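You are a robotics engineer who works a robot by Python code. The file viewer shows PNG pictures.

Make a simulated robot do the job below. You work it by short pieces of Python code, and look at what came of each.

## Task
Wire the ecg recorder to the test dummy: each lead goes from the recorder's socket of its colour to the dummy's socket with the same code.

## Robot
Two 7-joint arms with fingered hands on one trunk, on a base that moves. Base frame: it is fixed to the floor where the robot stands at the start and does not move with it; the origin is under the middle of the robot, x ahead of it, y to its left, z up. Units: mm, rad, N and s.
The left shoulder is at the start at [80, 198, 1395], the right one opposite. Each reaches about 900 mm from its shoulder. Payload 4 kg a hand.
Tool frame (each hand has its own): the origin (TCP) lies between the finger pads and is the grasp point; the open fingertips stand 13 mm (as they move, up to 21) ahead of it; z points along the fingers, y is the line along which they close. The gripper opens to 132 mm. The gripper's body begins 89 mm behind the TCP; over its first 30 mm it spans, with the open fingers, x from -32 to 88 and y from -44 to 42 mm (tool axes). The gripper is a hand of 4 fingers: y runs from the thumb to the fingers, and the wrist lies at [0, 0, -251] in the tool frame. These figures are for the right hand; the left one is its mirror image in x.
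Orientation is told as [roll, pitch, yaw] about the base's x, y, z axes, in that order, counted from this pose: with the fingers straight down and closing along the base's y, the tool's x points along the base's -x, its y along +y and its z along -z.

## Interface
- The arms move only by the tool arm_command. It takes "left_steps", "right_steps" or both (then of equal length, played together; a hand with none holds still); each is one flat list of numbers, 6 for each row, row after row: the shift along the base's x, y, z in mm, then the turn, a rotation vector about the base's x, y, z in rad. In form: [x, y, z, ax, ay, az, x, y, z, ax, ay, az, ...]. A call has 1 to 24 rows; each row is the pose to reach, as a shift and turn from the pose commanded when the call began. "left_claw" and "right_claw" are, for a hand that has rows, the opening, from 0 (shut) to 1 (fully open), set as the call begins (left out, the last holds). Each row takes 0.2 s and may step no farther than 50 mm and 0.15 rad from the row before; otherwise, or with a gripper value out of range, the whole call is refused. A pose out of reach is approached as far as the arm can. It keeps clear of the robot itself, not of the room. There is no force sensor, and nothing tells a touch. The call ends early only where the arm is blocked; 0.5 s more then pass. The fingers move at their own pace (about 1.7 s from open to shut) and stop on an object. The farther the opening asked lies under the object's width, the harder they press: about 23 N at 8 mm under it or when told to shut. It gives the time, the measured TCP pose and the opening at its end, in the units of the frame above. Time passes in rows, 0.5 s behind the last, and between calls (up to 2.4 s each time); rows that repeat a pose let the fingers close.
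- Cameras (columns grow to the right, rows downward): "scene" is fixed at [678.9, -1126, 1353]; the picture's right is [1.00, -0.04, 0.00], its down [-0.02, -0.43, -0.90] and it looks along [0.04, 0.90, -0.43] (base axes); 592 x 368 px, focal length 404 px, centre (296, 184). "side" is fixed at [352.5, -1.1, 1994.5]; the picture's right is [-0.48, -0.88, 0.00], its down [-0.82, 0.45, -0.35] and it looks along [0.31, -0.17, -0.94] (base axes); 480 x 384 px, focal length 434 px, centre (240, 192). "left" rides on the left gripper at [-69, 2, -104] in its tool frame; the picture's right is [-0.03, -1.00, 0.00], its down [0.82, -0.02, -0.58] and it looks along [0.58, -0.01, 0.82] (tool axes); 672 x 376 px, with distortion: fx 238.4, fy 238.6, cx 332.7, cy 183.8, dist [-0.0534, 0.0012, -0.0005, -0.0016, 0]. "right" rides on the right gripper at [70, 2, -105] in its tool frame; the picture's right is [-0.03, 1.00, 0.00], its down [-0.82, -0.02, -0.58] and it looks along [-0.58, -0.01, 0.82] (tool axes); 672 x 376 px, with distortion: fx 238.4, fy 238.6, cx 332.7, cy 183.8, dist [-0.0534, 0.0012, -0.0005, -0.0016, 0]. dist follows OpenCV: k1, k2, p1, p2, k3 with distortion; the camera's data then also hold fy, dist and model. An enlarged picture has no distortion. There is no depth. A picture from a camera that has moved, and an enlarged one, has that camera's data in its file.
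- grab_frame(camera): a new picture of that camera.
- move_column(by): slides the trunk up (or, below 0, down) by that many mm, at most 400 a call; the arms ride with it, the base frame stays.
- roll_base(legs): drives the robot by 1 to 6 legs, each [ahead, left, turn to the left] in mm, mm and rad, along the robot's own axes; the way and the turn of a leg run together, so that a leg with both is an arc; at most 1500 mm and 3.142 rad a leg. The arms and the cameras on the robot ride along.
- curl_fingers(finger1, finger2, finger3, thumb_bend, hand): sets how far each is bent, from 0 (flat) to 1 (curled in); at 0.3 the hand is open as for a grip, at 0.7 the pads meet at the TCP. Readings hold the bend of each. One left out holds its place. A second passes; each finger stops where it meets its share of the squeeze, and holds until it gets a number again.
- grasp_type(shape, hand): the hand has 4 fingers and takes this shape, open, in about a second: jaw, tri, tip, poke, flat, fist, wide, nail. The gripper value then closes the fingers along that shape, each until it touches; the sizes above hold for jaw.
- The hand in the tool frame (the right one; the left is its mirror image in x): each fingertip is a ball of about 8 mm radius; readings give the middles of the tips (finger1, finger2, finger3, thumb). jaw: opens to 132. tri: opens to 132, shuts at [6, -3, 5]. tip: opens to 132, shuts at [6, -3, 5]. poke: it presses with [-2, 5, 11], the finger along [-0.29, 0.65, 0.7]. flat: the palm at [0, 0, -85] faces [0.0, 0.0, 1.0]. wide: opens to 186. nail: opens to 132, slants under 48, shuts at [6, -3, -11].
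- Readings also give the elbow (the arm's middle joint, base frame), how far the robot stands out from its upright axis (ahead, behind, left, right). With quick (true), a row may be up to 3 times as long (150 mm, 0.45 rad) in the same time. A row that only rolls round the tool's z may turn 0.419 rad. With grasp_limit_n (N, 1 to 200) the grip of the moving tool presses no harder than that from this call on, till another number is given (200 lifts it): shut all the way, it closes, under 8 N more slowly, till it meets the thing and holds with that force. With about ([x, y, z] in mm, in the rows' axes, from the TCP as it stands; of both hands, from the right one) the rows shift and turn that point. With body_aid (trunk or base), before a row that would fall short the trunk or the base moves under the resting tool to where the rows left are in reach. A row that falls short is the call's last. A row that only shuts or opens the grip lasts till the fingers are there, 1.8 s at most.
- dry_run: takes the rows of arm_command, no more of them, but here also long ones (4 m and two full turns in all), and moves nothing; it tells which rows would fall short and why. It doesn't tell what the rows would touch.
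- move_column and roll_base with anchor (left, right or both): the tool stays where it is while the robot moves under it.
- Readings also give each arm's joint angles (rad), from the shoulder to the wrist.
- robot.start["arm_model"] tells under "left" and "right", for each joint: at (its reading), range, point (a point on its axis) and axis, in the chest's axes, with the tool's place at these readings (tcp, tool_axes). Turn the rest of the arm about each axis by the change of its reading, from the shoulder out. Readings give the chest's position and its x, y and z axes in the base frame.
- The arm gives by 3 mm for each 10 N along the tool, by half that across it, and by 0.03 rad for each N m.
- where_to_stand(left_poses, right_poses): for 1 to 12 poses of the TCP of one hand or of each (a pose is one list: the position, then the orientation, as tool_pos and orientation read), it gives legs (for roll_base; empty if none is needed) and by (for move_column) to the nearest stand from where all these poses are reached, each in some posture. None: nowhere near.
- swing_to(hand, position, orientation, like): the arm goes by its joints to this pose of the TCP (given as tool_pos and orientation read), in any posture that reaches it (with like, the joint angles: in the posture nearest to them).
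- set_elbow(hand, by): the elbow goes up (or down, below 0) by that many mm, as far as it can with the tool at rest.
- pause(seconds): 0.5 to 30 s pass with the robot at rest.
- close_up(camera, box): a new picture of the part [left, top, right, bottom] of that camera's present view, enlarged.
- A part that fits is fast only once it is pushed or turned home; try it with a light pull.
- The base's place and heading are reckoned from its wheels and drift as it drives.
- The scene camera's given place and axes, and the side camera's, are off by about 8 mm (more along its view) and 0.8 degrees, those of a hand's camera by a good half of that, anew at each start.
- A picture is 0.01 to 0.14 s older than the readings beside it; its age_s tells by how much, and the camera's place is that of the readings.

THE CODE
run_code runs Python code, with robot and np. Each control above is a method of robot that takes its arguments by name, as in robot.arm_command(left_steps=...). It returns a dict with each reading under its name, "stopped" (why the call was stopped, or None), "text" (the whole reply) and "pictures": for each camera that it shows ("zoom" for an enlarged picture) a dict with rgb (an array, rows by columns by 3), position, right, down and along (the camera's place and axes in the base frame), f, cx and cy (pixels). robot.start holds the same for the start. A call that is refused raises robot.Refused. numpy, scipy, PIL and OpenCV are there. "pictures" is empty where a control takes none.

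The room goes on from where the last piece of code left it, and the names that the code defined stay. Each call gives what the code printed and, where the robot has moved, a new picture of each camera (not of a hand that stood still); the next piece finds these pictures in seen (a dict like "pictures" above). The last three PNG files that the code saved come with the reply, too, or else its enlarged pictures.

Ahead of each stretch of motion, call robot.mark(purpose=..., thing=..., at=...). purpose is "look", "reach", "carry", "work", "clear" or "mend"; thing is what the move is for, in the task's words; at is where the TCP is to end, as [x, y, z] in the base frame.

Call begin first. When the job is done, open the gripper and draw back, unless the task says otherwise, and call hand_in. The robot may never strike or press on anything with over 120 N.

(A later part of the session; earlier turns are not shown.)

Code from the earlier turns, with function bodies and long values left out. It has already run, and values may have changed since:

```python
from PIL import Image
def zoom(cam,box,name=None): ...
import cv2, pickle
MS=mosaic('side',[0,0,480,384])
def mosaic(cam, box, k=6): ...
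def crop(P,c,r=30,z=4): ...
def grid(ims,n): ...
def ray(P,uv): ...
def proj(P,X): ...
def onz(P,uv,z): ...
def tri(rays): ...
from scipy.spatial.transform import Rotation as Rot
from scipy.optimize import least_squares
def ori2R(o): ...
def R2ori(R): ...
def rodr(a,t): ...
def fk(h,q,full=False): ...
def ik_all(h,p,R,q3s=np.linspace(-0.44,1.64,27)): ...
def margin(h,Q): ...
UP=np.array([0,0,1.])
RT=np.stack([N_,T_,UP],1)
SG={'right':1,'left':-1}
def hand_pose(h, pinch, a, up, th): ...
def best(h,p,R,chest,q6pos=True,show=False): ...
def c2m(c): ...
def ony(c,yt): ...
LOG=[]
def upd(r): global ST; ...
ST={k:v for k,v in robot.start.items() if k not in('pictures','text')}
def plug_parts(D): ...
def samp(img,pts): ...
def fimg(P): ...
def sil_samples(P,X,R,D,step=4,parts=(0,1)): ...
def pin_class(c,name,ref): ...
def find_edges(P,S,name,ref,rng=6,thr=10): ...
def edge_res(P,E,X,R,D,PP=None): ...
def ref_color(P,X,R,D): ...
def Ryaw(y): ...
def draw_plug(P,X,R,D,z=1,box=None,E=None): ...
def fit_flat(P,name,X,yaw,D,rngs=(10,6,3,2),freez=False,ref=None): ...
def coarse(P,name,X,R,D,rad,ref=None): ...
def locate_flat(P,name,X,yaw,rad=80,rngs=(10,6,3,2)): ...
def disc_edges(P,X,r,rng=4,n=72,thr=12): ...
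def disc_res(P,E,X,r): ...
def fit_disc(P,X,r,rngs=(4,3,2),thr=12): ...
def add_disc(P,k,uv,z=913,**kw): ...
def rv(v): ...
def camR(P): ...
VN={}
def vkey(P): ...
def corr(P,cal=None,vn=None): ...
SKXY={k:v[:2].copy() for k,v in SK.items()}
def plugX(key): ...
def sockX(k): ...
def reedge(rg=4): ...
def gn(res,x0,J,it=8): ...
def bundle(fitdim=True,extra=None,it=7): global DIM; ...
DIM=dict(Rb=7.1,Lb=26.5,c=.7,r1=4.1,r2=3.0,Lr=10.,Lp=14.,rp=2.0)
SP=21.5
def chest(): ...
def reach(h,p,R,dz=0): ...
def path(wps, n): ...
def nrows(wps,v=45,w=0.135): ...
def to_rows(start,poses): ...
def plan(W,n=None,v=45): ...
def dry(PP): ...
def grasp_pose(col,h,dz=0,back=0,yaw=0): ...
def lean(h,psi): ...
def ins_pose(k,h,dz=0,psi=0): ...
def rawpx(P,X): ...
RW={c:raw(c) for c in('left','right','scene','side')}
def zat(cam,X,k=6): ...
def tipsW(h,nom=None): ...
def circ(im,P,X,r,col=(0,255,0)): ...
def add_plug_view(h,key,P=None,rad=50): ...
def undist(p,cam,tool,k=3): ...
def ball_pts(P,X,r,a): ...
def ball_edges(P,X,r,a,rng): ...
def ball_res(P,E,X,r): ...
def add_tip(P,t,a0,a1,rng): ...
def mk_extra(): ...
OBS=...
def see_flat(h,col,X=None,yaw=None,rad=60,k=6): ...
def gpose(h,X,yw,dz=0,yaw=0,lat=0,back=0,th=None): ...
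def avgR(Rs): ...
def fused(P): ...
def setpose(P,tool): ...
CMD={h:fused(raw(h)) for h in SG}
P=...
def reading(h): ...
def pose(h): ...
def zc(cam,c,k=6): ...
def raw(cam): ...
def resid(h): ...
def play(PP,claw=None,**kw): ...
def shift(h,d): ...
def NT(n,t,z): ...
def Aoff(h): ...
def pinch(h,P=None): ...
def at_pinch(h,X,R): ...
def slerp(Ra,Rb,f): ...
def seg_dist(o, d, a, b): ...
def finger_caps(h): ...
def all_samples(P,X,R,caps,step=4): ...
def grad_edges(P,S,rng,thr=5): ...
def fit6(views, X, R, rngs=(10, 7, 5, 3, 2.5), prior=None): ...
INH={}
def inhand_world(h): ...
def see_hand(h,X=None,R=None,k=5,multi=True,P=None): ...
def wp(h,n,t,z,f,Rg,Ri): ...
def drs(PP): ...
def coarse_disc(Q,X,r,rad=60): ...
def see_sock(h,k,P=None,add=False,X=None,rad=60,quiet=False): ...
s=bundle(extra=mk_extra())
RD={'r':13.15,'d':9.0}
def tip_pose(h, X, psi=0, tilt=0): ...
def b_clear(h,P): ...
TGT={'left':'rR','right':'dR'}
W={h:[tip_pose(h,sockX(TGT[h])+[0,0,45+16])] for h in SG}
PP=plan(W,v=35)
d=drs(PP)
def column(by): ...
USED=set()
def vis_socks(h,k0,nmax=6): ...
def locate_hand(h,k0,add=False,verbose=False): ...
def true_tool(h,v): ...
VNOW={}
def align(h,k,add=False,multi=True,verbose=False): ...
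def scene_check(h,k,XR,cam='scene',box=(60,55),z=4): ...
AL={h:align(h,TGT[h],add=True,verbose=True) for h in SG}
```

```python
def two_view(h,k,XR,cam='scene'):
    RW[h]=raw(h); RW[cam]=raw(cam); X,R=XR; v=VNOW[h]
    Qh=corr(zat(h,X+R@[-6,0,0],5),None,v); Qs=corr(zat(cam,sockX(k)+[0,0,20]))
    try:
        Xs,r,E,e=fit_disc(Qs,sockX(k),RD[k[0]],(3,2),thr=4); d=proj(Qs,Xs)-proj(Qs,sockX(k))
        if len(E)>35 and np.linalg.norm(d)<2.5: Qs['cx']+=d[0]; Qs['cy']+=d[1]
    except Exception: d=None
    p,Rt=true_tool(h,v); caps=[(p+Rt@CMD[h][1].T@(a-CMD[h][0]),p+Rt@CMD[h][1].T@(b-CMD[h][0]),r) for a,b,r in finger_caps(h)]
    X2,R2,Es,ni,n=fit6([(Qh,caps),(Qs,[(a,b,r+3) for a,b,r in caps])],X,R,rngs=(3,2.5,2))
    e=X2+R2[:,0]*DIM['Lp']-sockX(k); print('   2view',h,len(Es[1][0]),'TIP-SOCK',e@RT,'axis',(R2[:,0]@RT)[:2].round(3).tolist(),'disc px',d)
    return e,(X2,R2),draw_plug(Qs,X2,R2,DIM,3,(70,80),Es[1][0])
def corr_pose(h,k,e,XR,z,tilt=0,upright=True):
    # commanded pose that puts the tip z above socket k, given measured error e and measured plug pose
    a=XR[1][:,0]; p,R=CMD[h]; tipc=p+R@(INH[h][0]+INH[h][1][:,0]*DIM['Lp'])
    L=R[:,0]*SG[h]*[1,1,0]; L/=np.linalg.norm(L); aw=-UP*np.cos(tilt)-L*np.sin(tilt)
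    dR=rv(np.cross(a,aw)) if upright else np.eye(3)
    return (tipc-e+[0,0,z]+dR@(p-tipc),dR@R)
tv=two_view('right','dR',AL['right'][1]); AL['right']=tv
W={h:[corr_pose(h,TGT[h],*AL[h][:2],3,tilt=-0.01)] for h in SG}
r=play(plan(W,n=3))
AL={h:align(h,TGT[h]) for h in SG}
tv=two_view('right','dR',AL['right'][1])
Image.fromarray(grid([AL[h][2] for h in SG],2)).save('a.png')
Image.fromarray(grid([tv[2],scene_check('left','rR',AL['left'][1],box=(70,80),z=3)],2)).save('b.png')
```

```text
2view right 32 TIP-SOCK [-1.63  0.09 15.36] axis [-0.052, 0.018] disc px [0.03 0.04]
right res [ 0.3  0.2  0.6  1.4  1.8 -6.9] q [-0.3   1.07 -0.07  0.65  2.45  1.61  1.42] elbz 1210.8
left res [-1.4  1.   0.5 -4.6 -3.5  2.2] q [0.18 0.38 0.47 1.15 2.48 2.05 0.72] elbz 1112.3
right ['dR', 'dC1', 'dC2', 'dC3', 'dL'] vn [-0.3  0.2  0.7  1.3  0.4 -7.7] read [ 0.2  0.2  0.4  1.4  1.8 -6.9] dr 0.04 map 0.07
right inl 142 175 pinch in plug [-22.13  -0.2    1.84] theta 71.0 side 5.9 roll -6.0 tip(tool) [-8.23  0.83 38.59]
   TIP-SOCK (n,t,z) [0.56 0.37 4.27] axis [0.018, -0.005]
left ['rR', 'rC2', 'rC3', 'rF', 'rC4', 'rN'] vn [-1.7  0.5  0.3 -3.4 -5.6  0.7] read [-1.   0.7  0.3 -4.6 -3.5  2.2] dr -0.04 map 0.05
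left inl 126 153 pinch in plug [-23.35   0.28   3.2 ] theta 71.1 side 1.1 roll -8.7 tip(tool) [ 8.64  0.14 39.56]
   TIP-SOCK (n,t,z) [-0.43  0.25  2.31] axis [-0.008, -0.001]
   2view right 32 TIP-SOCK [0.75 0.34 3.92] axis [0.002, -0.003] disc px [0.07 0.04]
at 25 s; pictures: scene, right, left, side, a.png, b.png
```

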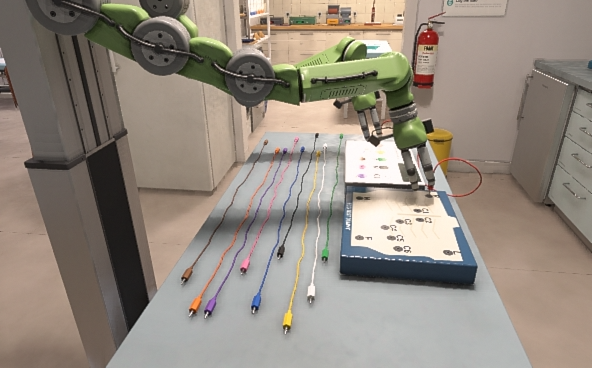

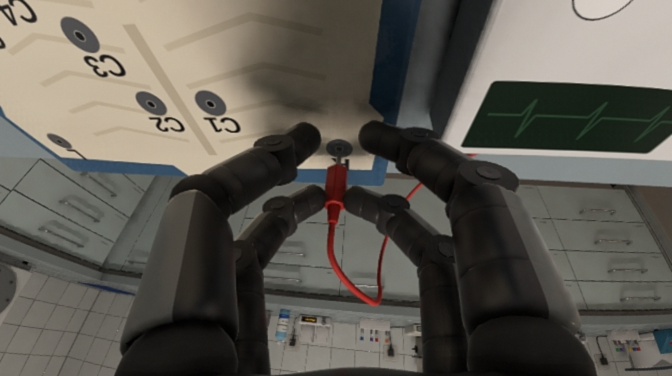

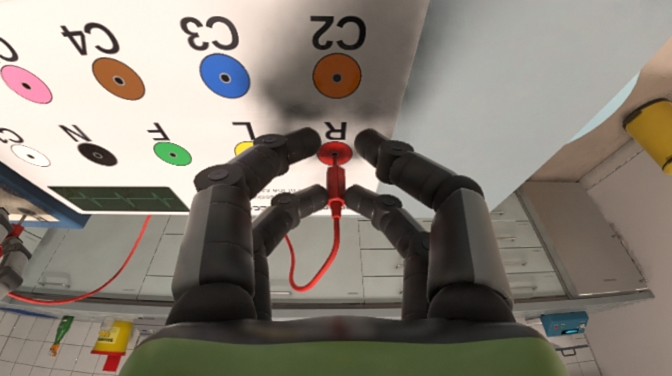

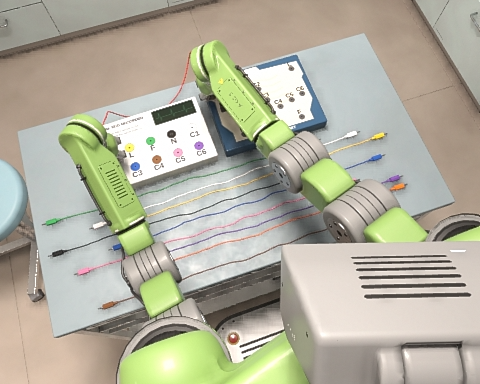

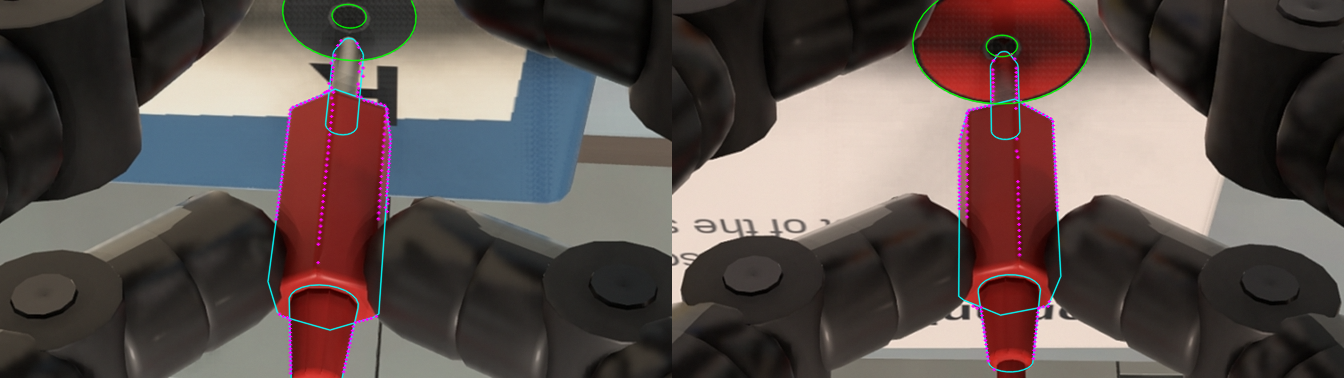

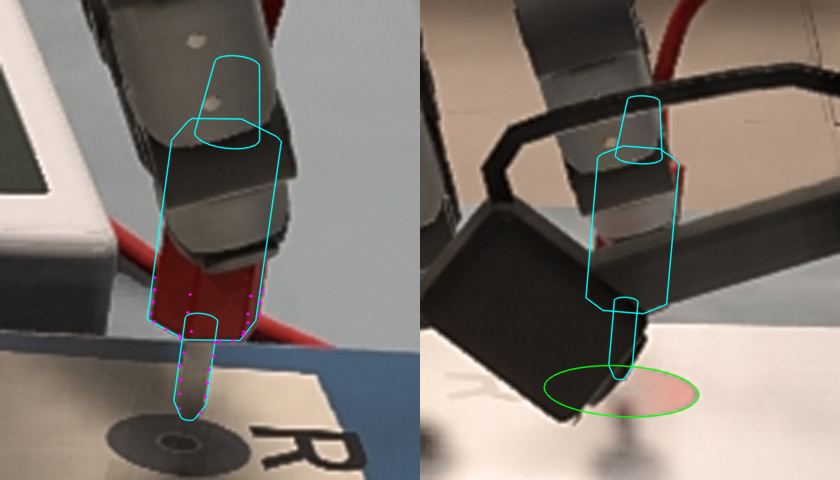

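```python
AL['right']=tv
robot.mark(purpose='work',thing='red lead into sockets R',at=(CMD['right'][0]-[0,0,18]).round().tolist())
E0={h:AL[h][:2] for h in SG}
PP={h:[corr_pose(h,TGT[h],*E0[h],z,upright=False) for z in (1.5,-1,-4.5,-8)] for h in SG}
r=play(PP)
AL={h:align(h,TGT[h]) for h in SG}
tv=two_view('right','dR',AL['right'][1])
for h in SG: print(ST[h+'_fingertips'])
Image.fromarray(grid([AL[h][2] for h in SG],2)).save('a.png')
Image.fromarray(tv[2]).save('b.png')
```

```text
right res [-0.  -0.1  1.2  0.9  0.8 -7.3] q [-0.3   1.08 -0.09  0.62  2.47  1.56  1.44] elbz 1213.5
left res [-0.3  0.9  3.2 -3.7 -7.7  0.2] q [0.18 0.38 0.45 1.14 2.5  2.02 0.74] elbz 1107.2
right ['dR', 'dC1', 'dC2', 'dC3', 'dL'] vn [-0.6  0.8  1.   0.4 -0.6 -7. ] read [ 0.  -0.1  0.8  1.   0.9 -7.3] dr 0.04 map 0.04
right inl 141 160 pinch in plug [-22.13   0.27   2.04] theta 71.2 side 5.9 roll -6.2 tip(tool) [-8.48  0.44 37.92]
   TIP-SOCK (n,t,z) [-0.57  0.19 -6.53] axis [0.022, -0.005]
left ['rR', 'rC2', 'rC3', 'rF', 'rC4', 'rN'] vn [-1.   0.3  2.1 -4.4 -8.4 -0.5] read [-0.2  0.7  2.3 -3.7 -7.7  0.2] dr -0.04 map 0.08
left inl 130 151 pinch in plug [-22.3    0.65   2.74] theta 68.8 side 1.1 roll -8.4 tip(tool) [ 7.6   0.05 38.66]
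   TIP-SOCK (n,t,z) [-0.49 -0.08 -5.59] axis [-0.045, -0.001]
   2view right 27 TIP-SOCK [-0.35  0.14 -7.14] axis [-0.009, -0.002] disc px [0.05 0.07]
[[18.4, 16.6, 4.4], [-17.5, 8.4, 1.8], [-18.8, -15.9, 4.8], [18.0, -17.2, 5.0]]
[[-18.3, 16.7, 5.2], [18.0, 11.3, 2.8], [18.2, -12.1, 4.8], [-18.4, -17.2, 4.8]]
at 26 s; pictures: scene, right, left, side, a.png, b.png
```

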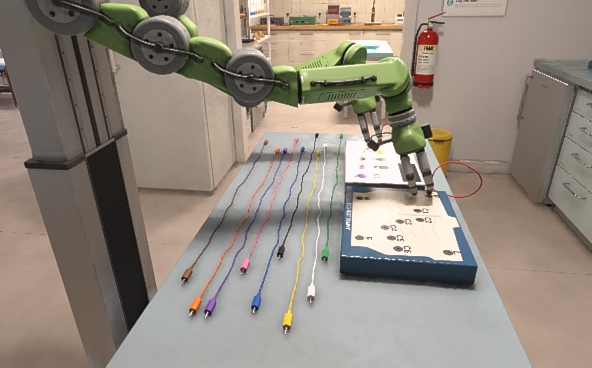

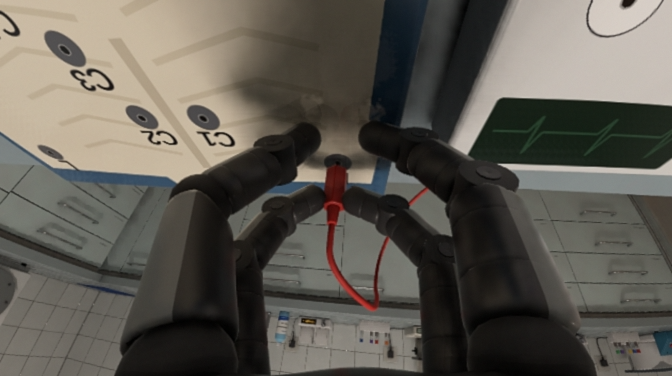

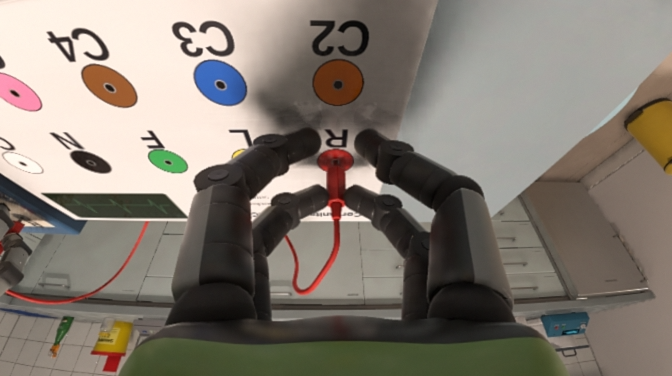

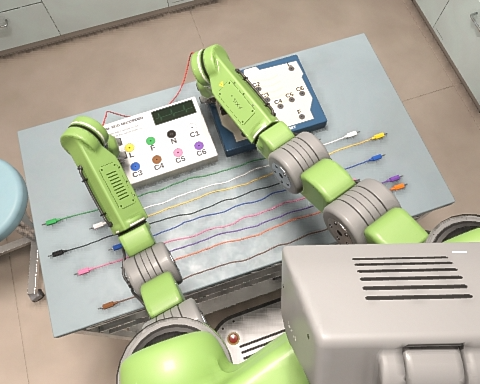

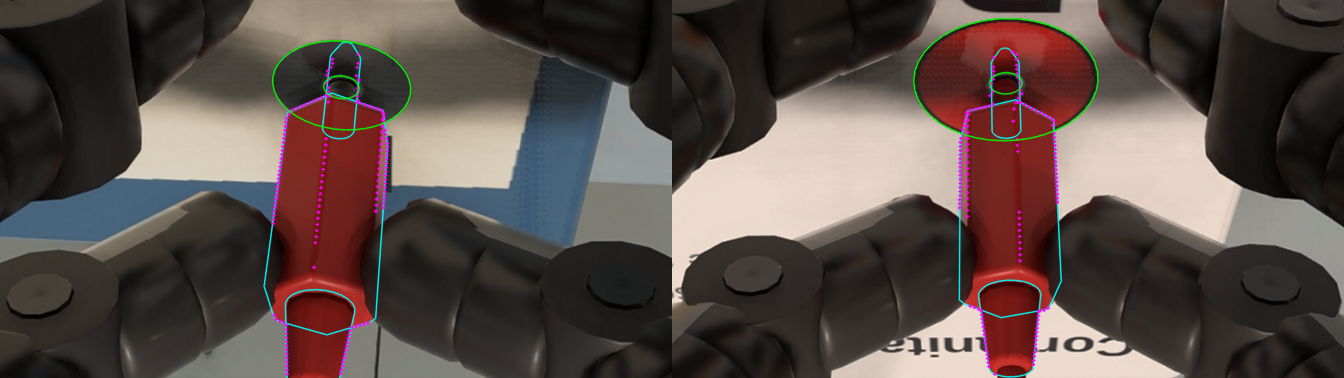

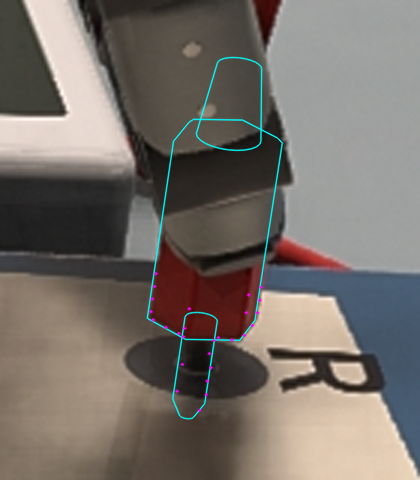

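```python
PP={'right':[shift('right',[0,0,-z]) for z in (3.5,7,9.5)],'left':[shift('left',[0,0,-z]) for z in (4,8,11)]}
r=play(PP)
AL={h:align(h,TGT[h]) for h in SG}
tv=two_view('right','dR',AL['right'][1])
for h in SG:
    p,R=true_tool(h,VNOW[h]); print(ST[h+'_fingertips'],'tip heights',((p+np.array(ST[h+'_fingertips'])@R.T)[:,2]-8-sockX(TGT[h])[2]).round(1))
Image.fromarray(grid([AL[h][2] for h in SG],2)).save('a.png')
Image.fromarray(np.hstack([tv[2],crop(zat('scene',sockX('dR')+[0,0,10]),(296,184),80,3)])).save('b.png')
```

```text
right res [ 1.7  0.9  8.4  0.8 -9.3 -7.6] q [-0.3   1.11 -0.11  0.58  2.48  1.51  1.48] elbz 1217.0
left res [ -1.7   1.9   8.2  -3.1 -19.2   1.5] q [0.18 0.38 0.43 1.14 2.52 1.98 0.76] elbz 1104.5
right ['dC1', 'dC2', 'dC3', 'dL'] vn [ 0.2  0.6  7.3 -1.4 -8.4 -7.6] read [ 1.2  0.6  5.9  0.8 -9.3 -7.6] dr 0.03 map 0.1
right inl 133 155 pinch in plug [-21.02  -0.12   1.76] theta 70.4 side 6.0 roll -6.6 tip(tool) [-8.12 -0.03 36.69]
   TIP-SOCK (n,t,z) [-0.23 -0.16 -8.54] axis [0.015, -0.004]
left ['rR', 'rC3', 'rF', 'rC4', 'rN'] vn [ -2.    0.8   8.   -3.3 -15.9  -0.3] read [ -1.2   1.3   5.8  -3.1 -19.2   1.5] dr -0.06 map 0.06
left inl 125 141 pinch in plug [-22.22   0.67   3.6 ] theta 70.8 side 2.1 roll -8.5 tip(tool) [ 9.    0.43 37.69]
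   TIP-SOCK (n,t,z) [-0.29 -0.12 -9.13] axis [-0.003, -0.017]
   2view right 27 TIP-SOCK [-0.19 -0.16 -8.83] axis [-0.002, -0.001] disc px [0.06 0.06]
[[18.1, 16.5, 4.7], [-17.5, 8.4, 1.8], [-18.8, -15.9, 4.8], [18.0, -17.2, 5.0]] tip heights [ 2.3 18.3 18.6  5.7]
[[-18.3, 16.7, 5.2], [17.9, 11.3, 1.3], [17.0, -12.9, 3.3], [-18.4, -17.2, 4.8]] tip heights [ 4.3 19.9 18.2  5.4]
at 27 s; pictures: scene, right, left, side, a.png, b.png
```

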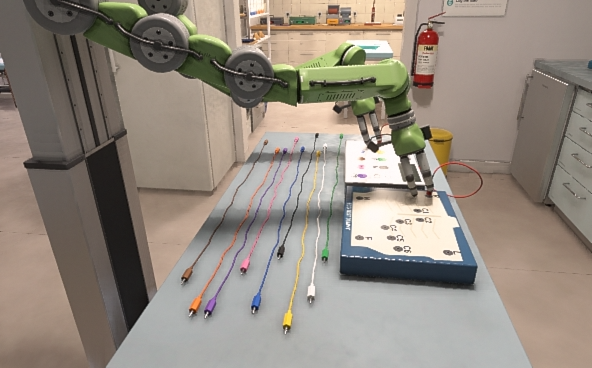

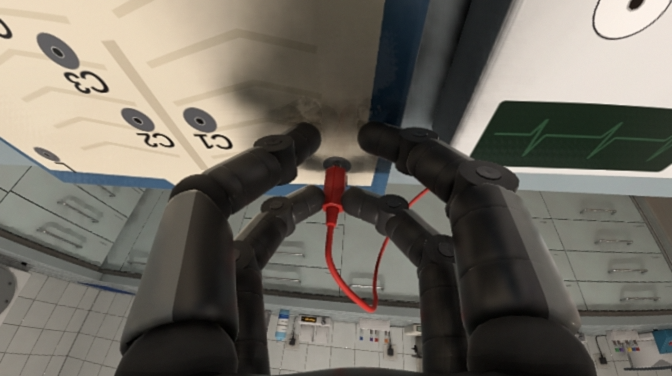

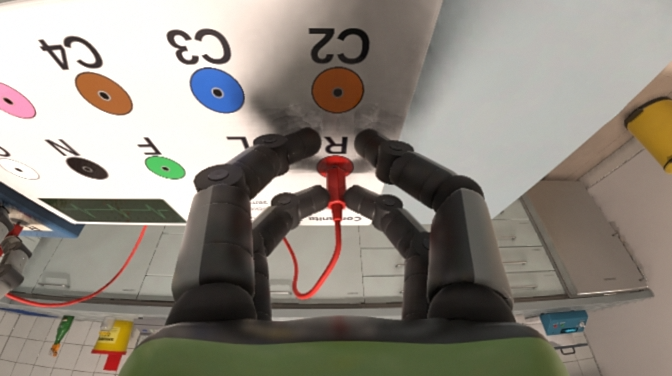

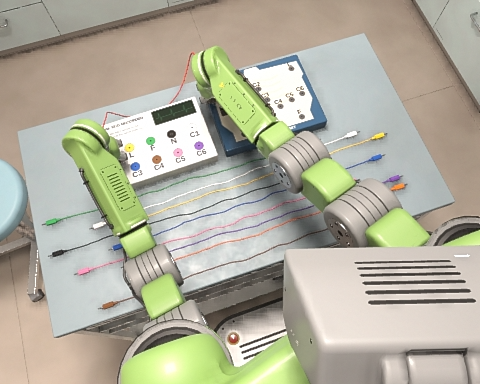

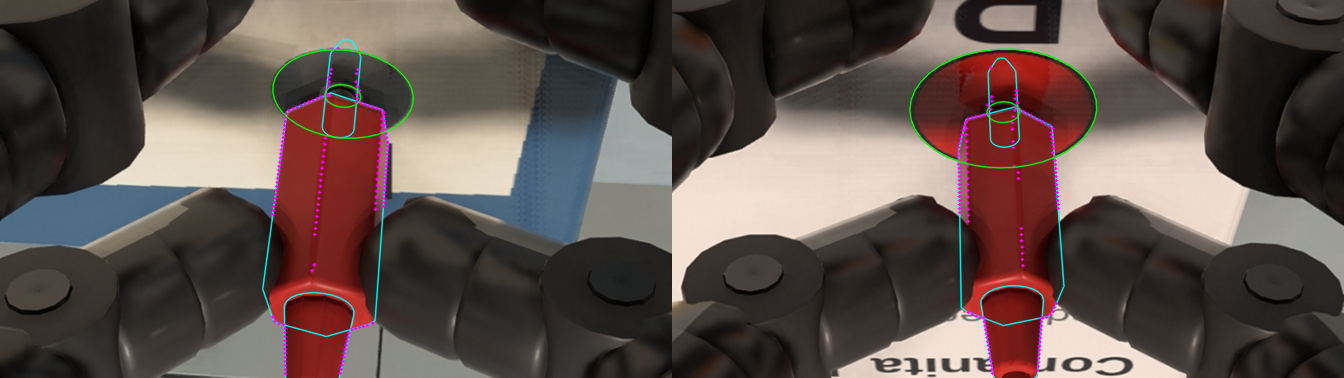

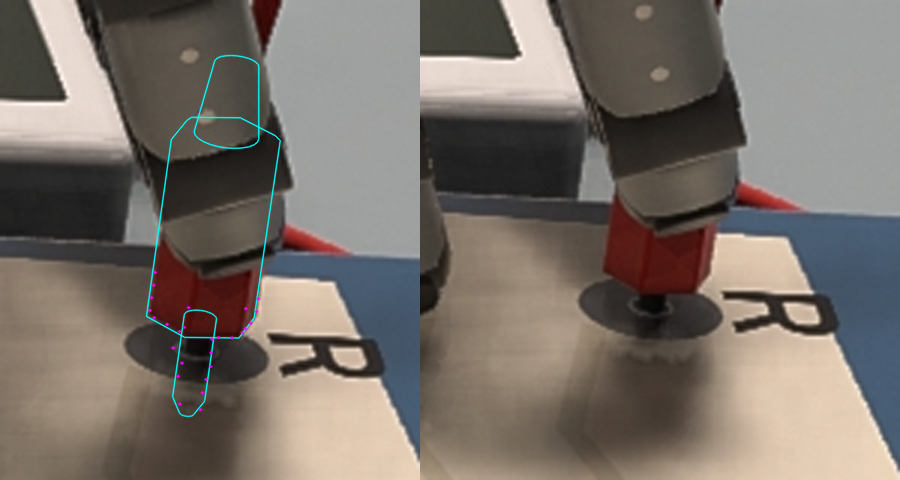

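```python
r=play({h:[shift(h,[0,0,-z]) for z in (2,4)] for h in SG})
AL={h:align(h,TGT[h]) for h in SG}
tv=two_view('right','dR',AL['right'][1])
for h in SG:
    p,R=true_tool(h,VNOW[h]); print(ST[h+'_fingertips'],'tip heights',((p+np.array(ST[h+'_fingertips'])@R.T)[:,2]-8-sockX(TGT[h])[2]).round(1))
Image.fromarray(grid([AL[h][2] for h in SG],2)).save('a.png')
P=zat('scene',sockX('dR')+[-15,0,10]); Image.fromarray(cv2.resize(P['rgb'][104:264,166:426],None,fx=4,fy=4,interpolation=cv2.INTER_CUBIC)).save('b.png')
```

```text
right res [  0.9   1.8  11.6   3.  -12.   -7.4] q [-0.3   1.12 -0.12  0.56  2.49  1.49  1.49] elbz 1220.4
left res [ -0.9   0.7  10.6  -5.4 -19.2   2.1] q [0.18 0.38 0.42 1.14 2.53 1.97 0.77] elbz 1105.1
Traceback (most recent call last):
  File "code40", line 3, in <module>
    AL={h:align(h,TGT[h]) for h in SG}
          ~~~~~^^^^^^^^^^
  File "code36", line 30, in align
    v=locate_hand(h,k,add,verbose); VNOW[h]=v; im,P=see_hand(h,multi=multi); p,R=true_tool(h,v)
  File "code36", line 25, in locate_hand
    print(h,[o[0] for o in ob],'vn',v[:6].round(1),'read',pr.round(1),'dr',v[6].round(2),'map',abs(v[7:]).max().round(2))
                                                                                               ~~~~~~~~~~~~~~^^
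ValueError: zero-size array to reduction operation maximum which has no identity
at 28 s; pictures: scene, side, 379_zoom.png, 380_zoom.png, 381_zoom.png
```

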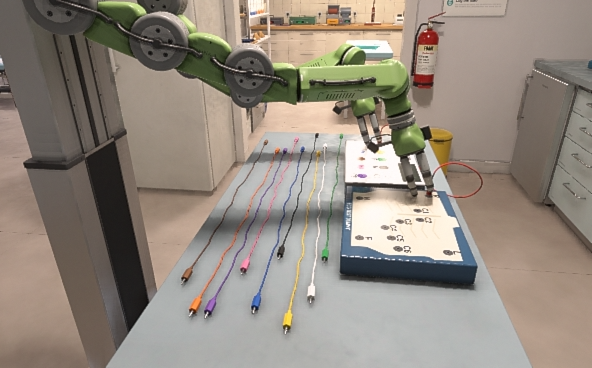

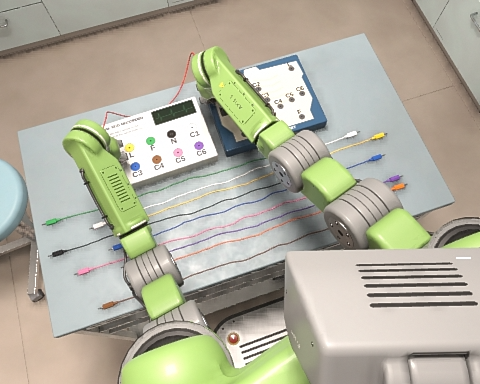

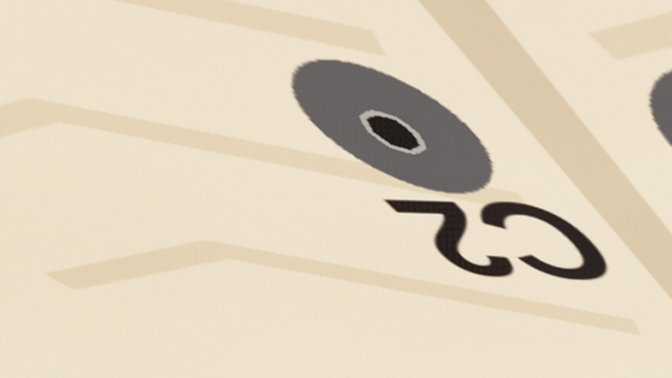

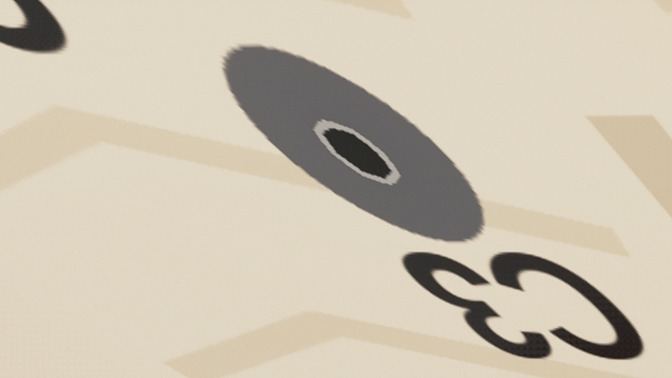

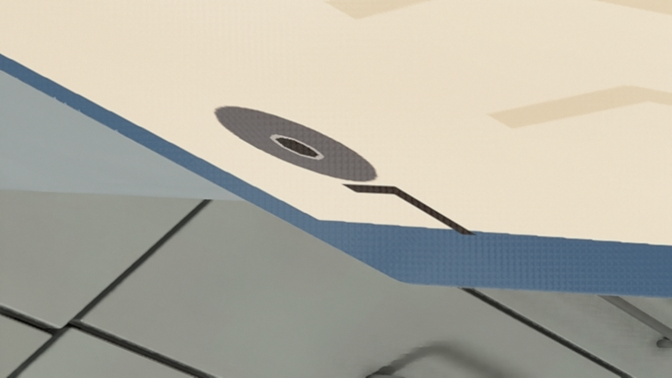

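```python
def locate_hand(h,k0,add=False,verbose=False):
    RW[h]=raw(h); f=RW[h]['fused']; ob=[]
    pr=np.r_[f[0]-CMD[h][0],Rot.from_matrix(f[1]@CMD[h][1].T).as_rotvec()*1e3]
    for k in vis_socks(h,k0):
        try:
            X=sockX(k); P=zat(h,X-pr[:3]); Q=corr(P,None,pr); X1=coarse_disc(Q,X,RD[k[0]],30); X2,r,E,e=fit_disc(Q,X1,RD[k[0]],(6,4,2),thr=6)
        except Exception as e: continue
        if len(E)>(25 if k==k0 else 45) and abs(r/RD[k[0]]-1)<0.03 and np.linalg.norm(X2-X)<6:
            ob.append((k,P,E))
            if add and len(E)>50: OBS.append((P,'pt',k,proj(Q,X2)))
    def res(v):
        r=[disc_res(corr(P,None,v[:6]),E,sockX(k)+(0 if k==k0 else np.r_[v[7+2*i:9+2*i],0]),RD[k[0]]+v[6])*0.8 for i,(k,P,E) in enumerate(ob)]
        return np.concatenate(r+[(v[:6]-pr)/[1.2,1.2,.8,2.5,2.5,3],[v[6]/0.04],v[7:]/0.12])
    s=least_squares(res,np.r_[pr,np.zeros(1+2*len(ob))],loss='soft_l1',f_scale=1.5); v=s.x
    print(h,' '.join(o[0] for o in ob),'vn',v[:6].round(1),'read',pr[:3].round(1))
    return v[:6]
AL={h:align(h,TGT[h]) for h in SG}
tv=two_view('right','dR',AL['right'][1])
def tip_h(h):
    p,R=true_tool(h,VNOW[h]); return ((p+np.array(ST[h+'_fingertips'])@R.T)[:,2]-8-sockX(TGT[h])[2]).round(1)
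for h in SG: print(ST[h+'_fingertips'],'tip heights',tip_h(h))
Image.fromarray(grid([AL[h][2] for h in SG],2)).save('a.png')
P=zat('scene',sockX('dR')+[-15,0,10]); Image.fromarray(cv2.resize(P['rgb'][104:264,166:426],None,fx=4,fy=4,interpolation=cv2.INTER_CUBIC)).save('b.png')
```

```text
right dR dC1 dC2 dC3 dL vn [  0.2   1.4  11.1   1.6 -12.3  -7.3] read [ 0.9  1.8 11.6]
right inl 136 152 pinch in plug [-20.75  -0.31   1.63] theta 70.2 side 5.3 roll -6.6 tip(tool) [-7.98 -0.66 36.43]
   TIP-SOCK (n,t,z) [-0.53  0.14 -8.45] axis [0.015, -0.012]
left rR rC2 rC3 rF rC4 rN vn [ -2.   -0.    9.9  -5.4 -20.    0.8] read [-0.9  0.7 10.6]
left inl 131 144 pinch in plug [-22.26   0.86   3.69] theta 69.9 side 1.1 roll -8.6 tip(tool) [ 8.54 -0.41 37.65]
   TIP-SOCK (n,t,z) [ -0.43  -0.06 -11.27] axis [-0.015, -0.0]
   2view right 27 TIP-SOCK [-0.36  0.09 -9.05] axis [-0.012, -0.009] disc px [0.07 0.08]
[[18.1, 16.5, 4.7], [-17.5, 8.4, 1.8], [-18.8, -15.9, 4.8], [18.0, -17.2, 5.0]] tip heights [ 2.1 18.2 18.4  5.4]
[[-17.5, 16.2, 4.4], [17.9, 11.3, 1.3], [17.0, -12.9, 3.3], [-18.4, -17.2, 4.8]] tip heights [ 3.2 17.9 16.2  3.2]
at 28 s; pictures: a.png, b.png
```

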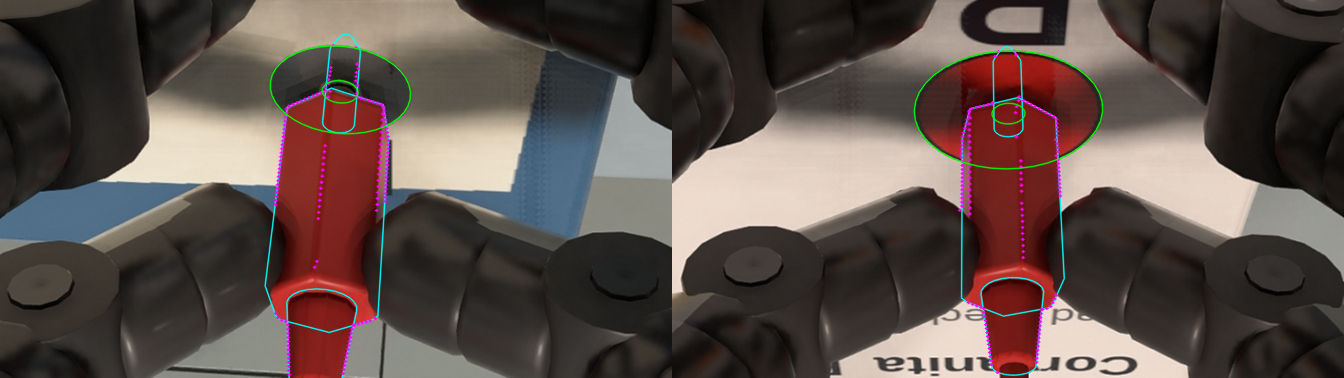

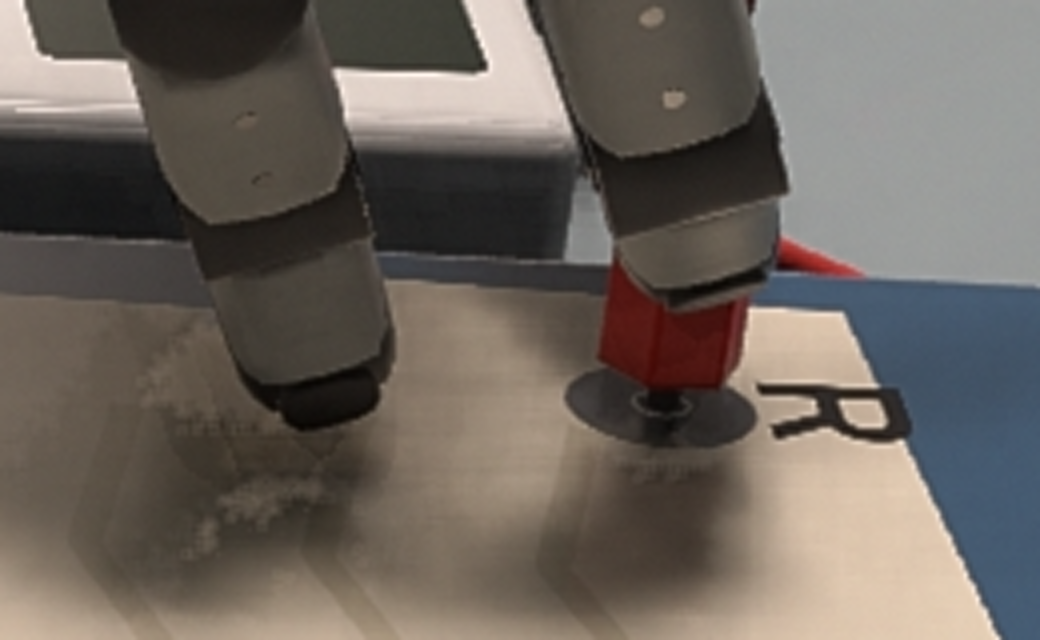

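```python
ims=[]
for h in SG:
    RW[h]=raw(h); T=tipsW(h); ims.append(zat(h,T[[0,3]].mean(0)-[0,0,5],5)['rgb'])
Image.fromarray(grid(ims,2)).save('a.png')
RW['scene']=raw('scene'); P=zat('scene',sockX('rR')+[-15,0,10]); Image.fromarray(cv2.resize(P['rgb'][104:264,166:426],None,fx=3,fy=3,interpolation=cv2.INTER_CUBIC)).save('b.png')
for L in LOG[-6:]: print(L['right_fingertips'][0],L['right_fingertips'][3],L['left_fingertips'][0],L['left_fingertips'][3],L['right_bend'],L['left_bend'],L['chest position'],L['chest axes'][0])
```

```text
[18.4, 16.6, 4.4] [18.0, -17.2, 5.0] [-18.3, 16.7, 5.2] [-18.4, -17.2, 4.8] [0.65, 0.7, 0.66, 0.65] [0.65, 0.69, 0.68, 0.65] [257.9, -102.7, 1399.6] [0.9845, -0.1756, -0.0036]
[18.4, 16.6, 4.4] [18.0, -17.2, 5.0] [-18.3, 16.7, 5.2] [-18.4, -17.2, 4.8] [0.65, 0.7, 0.66, 0.65] [0.65, 0.69, 0.68, 0.65] [257.1, -102.7, 1352.0] [0.9845, -0.1756, -0.0035]
[18.4, 16.6, 4.4] [18.0, -17.2, 5.0] [-18.3, 16.7, 5.2] [-18.4, -17.2, 4.8] [0.65, 0.7, 0.66, 0.65] [0.65, 0.69, 0.68, 0.65] [257.4, -102.6, 1352.0] [0.9845, -0.1756, -0.0037]
[18.4, 16.6, 4.4] [18.0, -17.2, 5.0] [-18.3, 16.7, 5.2] [-18.4, -17.2, 4.8] [0.65, 0.71, 0.66, 0.65] [0.65, 0.69, 0.68, 0.65] [256.9, -102.2, 1351.3] [0.9845, -0.1756, -0.0025]
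[18.1, 16.5, 4.7] [18.0, -17.2, 5.0] [-18.3, 16.7, 5.2] [-18.4, -17.2, 4.8] [0.65, 0.71, 0.66, 0.65] [0.65, 0.7, 0.68, 0.65] [252.5, -101.7, 1352.5] [0.9845, -0.1756, -0.0001]
[18.1, 16.5, 4.7] [18.0, -17.2, 5.0] [-17.5, 16.2, 4.4] [-18.4, -17.2, 4.8] [0.66, 0.71, 0.65, 0.65] [0.65, 0.7, 0.68, 0.65] [251.4, -100.9, 1352.4] [0.9845, -0.1757, 0.0008]
at 28 s; pictures: a.png, b.png
```

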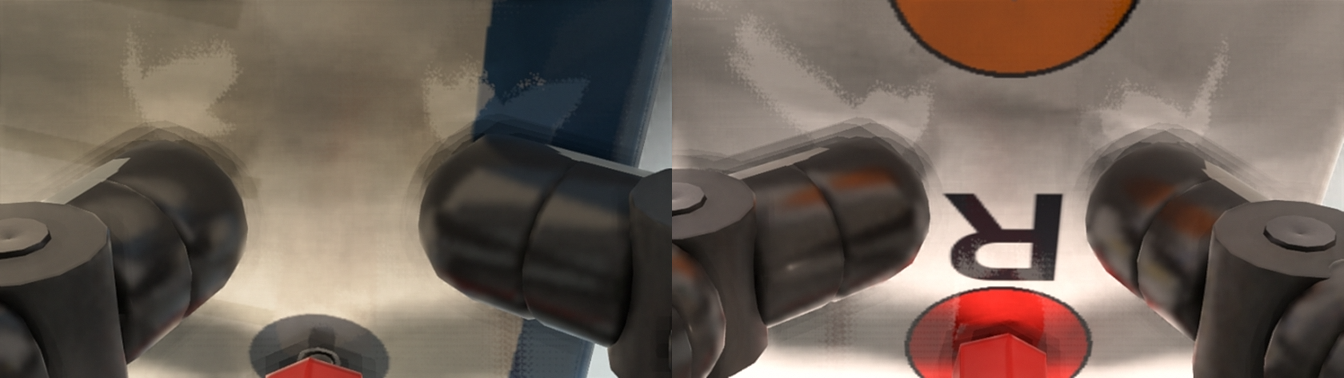

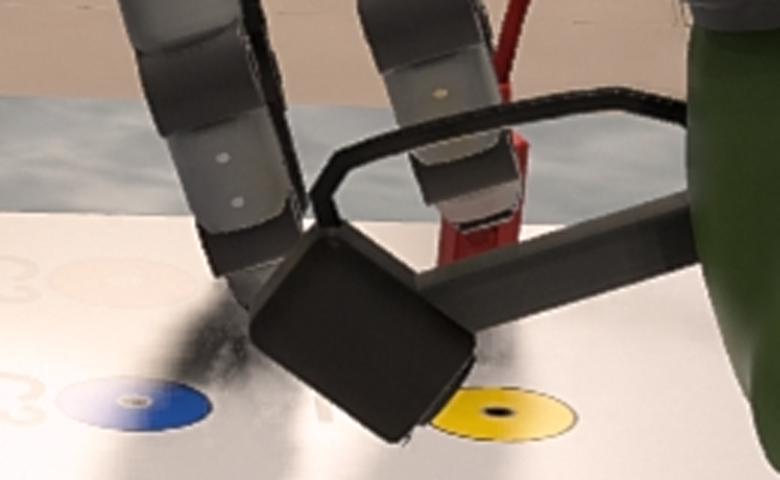

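```python
for h in SG:
    r=upd(robot.curl_fingers(finger1=1.0,thumb_bend=1.0,hand=h)); print(h,r['stopped'],ST[h+'_fingertips'],ST[h+'_bend'],resid(h).round(1))
for h in SG: VNOW[h]=locate_hand(h,TGT[h]); print(tip_h(h))
Image.fromarray(grid([zat(h,tipsW(h).mean(0),3)['rgb'] for h in SG],2)).save('a.png')
RW['scene']=raw('scene');P=zat('scene',sockX('dR')+[-15,0,10]); Image.fromarray(cv2.resize(P['rgb'][104:264,166:426],None,fx=3,fy=3,interpolation=cv2.INTER_CUBIC)).save('b.png')
```

```text
right None [[17.7, 15.6, 1.8], [-17.7, 6.7, 1.0], [-18.8, -15.9, 4.8], [18.0, 11.6, -11.5]] [0.67, 0.71, 0.66, 0.77] [ 0.5  1.   9.   3.8 -3.9 -5.2]
left None [[-17.5, 8.9, 1.6], [17.9, 11.3, 1.3], [17.0, -12.9, 3.3], [-18.7, -3.5, 1.5]] [0.71, 0.7, 0.68, 0.71] [ -2.    0.9   8.1  -4.3 -16.8   1.1]
right dC1 dC2 dC3 dL vn [-0.5  1.4  7.3  2.4 -5.5 -8.7] read [0.3 2.1 8.6]
[ 1.3 15.1 14.5 24.1]
left rR rC2 rC3 rF rC4 vn [ -2.2   0.4   7.3  -4.7 -17.8   0.4] read [-2.   0.9  8.1]
[ 3.4 15.3 13.6  3.4]
at 30 s; pictures: scene, right, left, side, a.png, b.png
```

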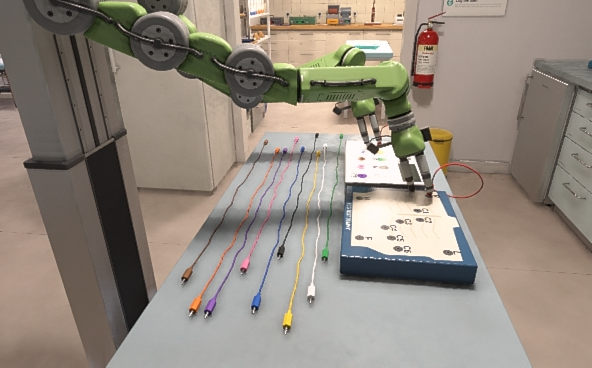

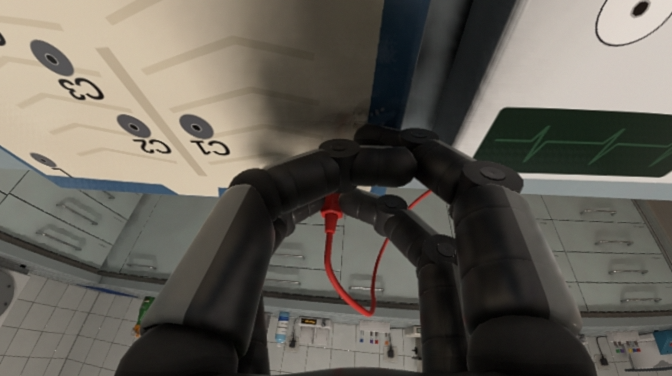

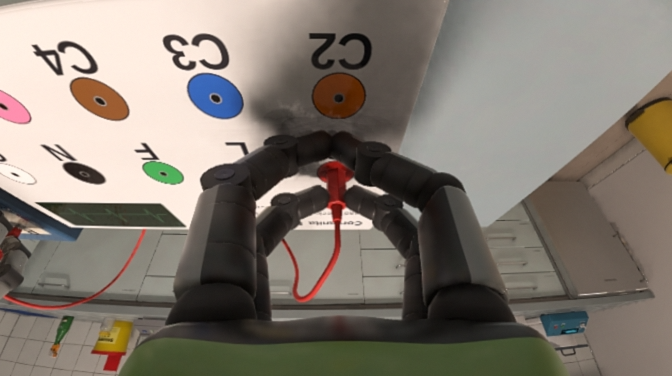

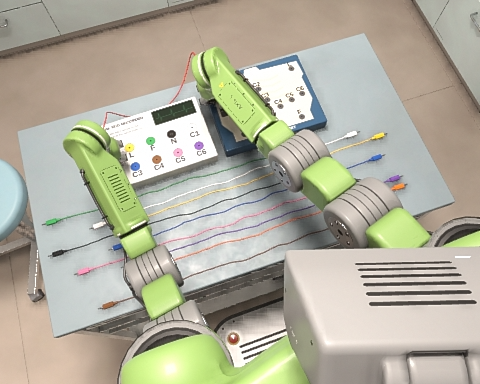

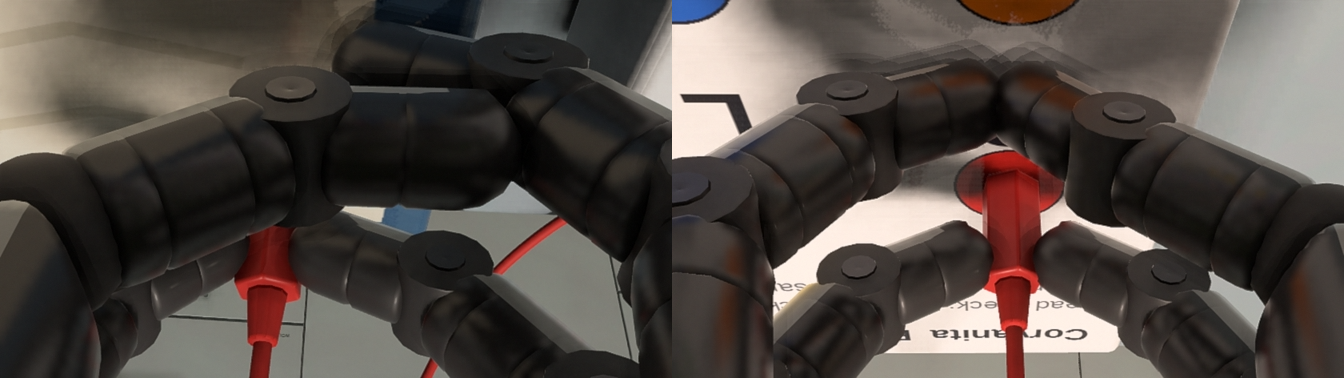

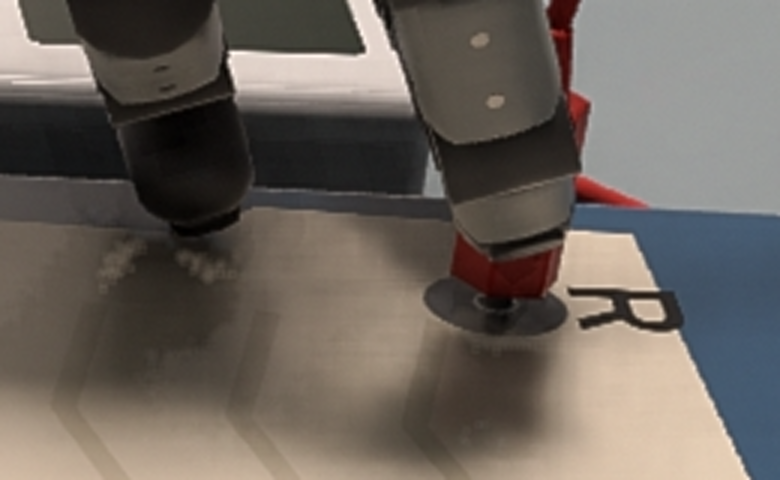

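```python
def scene_depth(k,XR,caps=(),cam='scene',z=4):
    RW[cam]=raw(cam); Qs=corr(zat(cam,sockX(k)+[0,0,20])); S=sockX(k); R=XR[1]; R=rv(np.cross(R[:,0],-UP))@R; sc=[]
    gaps=np.arange(-1,8,0.25)
    for g in gaps:
        Sm=all_samples(Qs,S+[0,0,g],R,caps,1.5); Sm=Sm[(Sm[:,0]==0)]; img=fimg(Qs)
        d=np.linalg.norm(samp(img,(Sm[:,4:6]+0.8*Sm[:,6:8])[None])-samp(img,(Sm[:,4:6]-0.8*Sm[:,6:8])[None]),axis=-1)[0]; sc.append((np.minimum(d,60)*abs(Sm[:,7])**2).mean())
    g=gaps[np.argmax(sc)]; print(k,'gap by',cam,g); return draw_plug(Qs,S+[0,0,g],R,DIM,z,(50,55))
im=scene_depth('dR',tv[1],[(a+VNOW['right'][:3],b+VNOW['right'][:3],r+2) for a,b,r in finger_caps('right')])
a=align('left','rR')
Image.fromarray(im).save('b.png'); Image.fromarray(a[2]).save('a.png')
```

```text
dR gap by scene 4.25
left rR rC2 rC3 rF rC4 vn [ -2.2   0.4   7.3  -4.8 -17.9   0.2] read [-2.   0.9  8.1]
left inl 108 124 pinch in plug [-21.96   0.68   3.61] theta 70.5 side 1.4 roll -8.8 tip(tool) [ 8.93 -0.05 37.42]
   TIP-SOCK (n,t,z) [ -0.5   -0.02 -13.58] axis [-0.006, -0.005]
at 30 s; pictures: b.png, a.png
```

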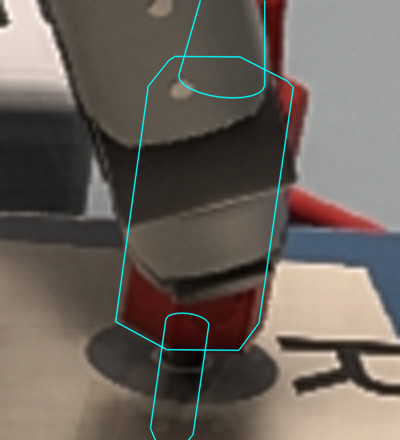

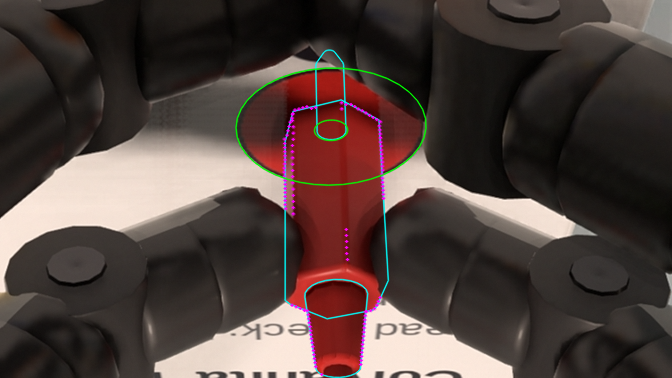

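```python
robot.mark(purpose='work',thing='red lead: light pull at the recorder, press home at the dummy',at=ins_pose('dR','right',17)[0].round().tolist())
tg=ins_pose('dR','right',4.3+35-SP); cur=CMD['right']
PP={'right':[shift('right',[0,0,4]),shift('right',[0,0,8])]+path([shift('right',[0,0,8]),tg],3),'left':[shift('left',[0,0,z]) for z in (3,6,8,9.5,10.5)]}
r=play(PP,claw={'right':0.18})
a=align('left','rR'); print(ST['right_fingertips'])
VNOW['right']=locate_hand('right','dR'); RW['scene']=raw('scene')
P=zat('scene',sockX('dR')+[-15,0,10]); Image.fromarray(cv2.resize(P['rgb'][84:264,166:426],None,fx=3,fy=3,interpolation=cv2.INTER_CUBIC)).save('b.png')
Image.fromarray(np.hstack([zat('right',sockX('dR')+[0,0,20],4)['rgb'],a[2]])).save('a.png')
```

```text
right res [-0.2  0.9 -1.6 -0.5  0.9 -3.3] q [-0.24  1.05 -0.05  0.67  2.58  1.63  1.33] elbz 1206.5
left res [-1.2  1.4 -0.4 -3.3 -1.4  1.1] q [0.18 0.37 0.44 1.14 2.51 2.   0.75] elbz 1106.1
left rR rC2 rC3 rF rC4 vn [-2.   0.7 -0.6 -4.  -3.1 -0.3] read [-1.2  1.4 -0.4]
left inl 102 125 pinch in plug [-22.27  -0.04   1.17] theta 77.5 side 1.1 roll -8.8 tip(tool) [11.29  0.21 39.45]
   TIP-SOCK (n,t,z) [  1.99   0.02 -12.44] axis [0.101, -0.001]
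[[18.0, 20.3, 4.9], [-17.8, 20.7, 5.2], [-18.4, -21.0, 4.6], [18.1, -19.9, 4.4]]
right dR dC1 dC2 dC3 dL vn [-0.9  0.7 -0.4 -1.7  0.1 -3.7] read [-0.2  0.9 -1.6]
at 32 s; pictures: scene, right, side, b.png, a.png
```

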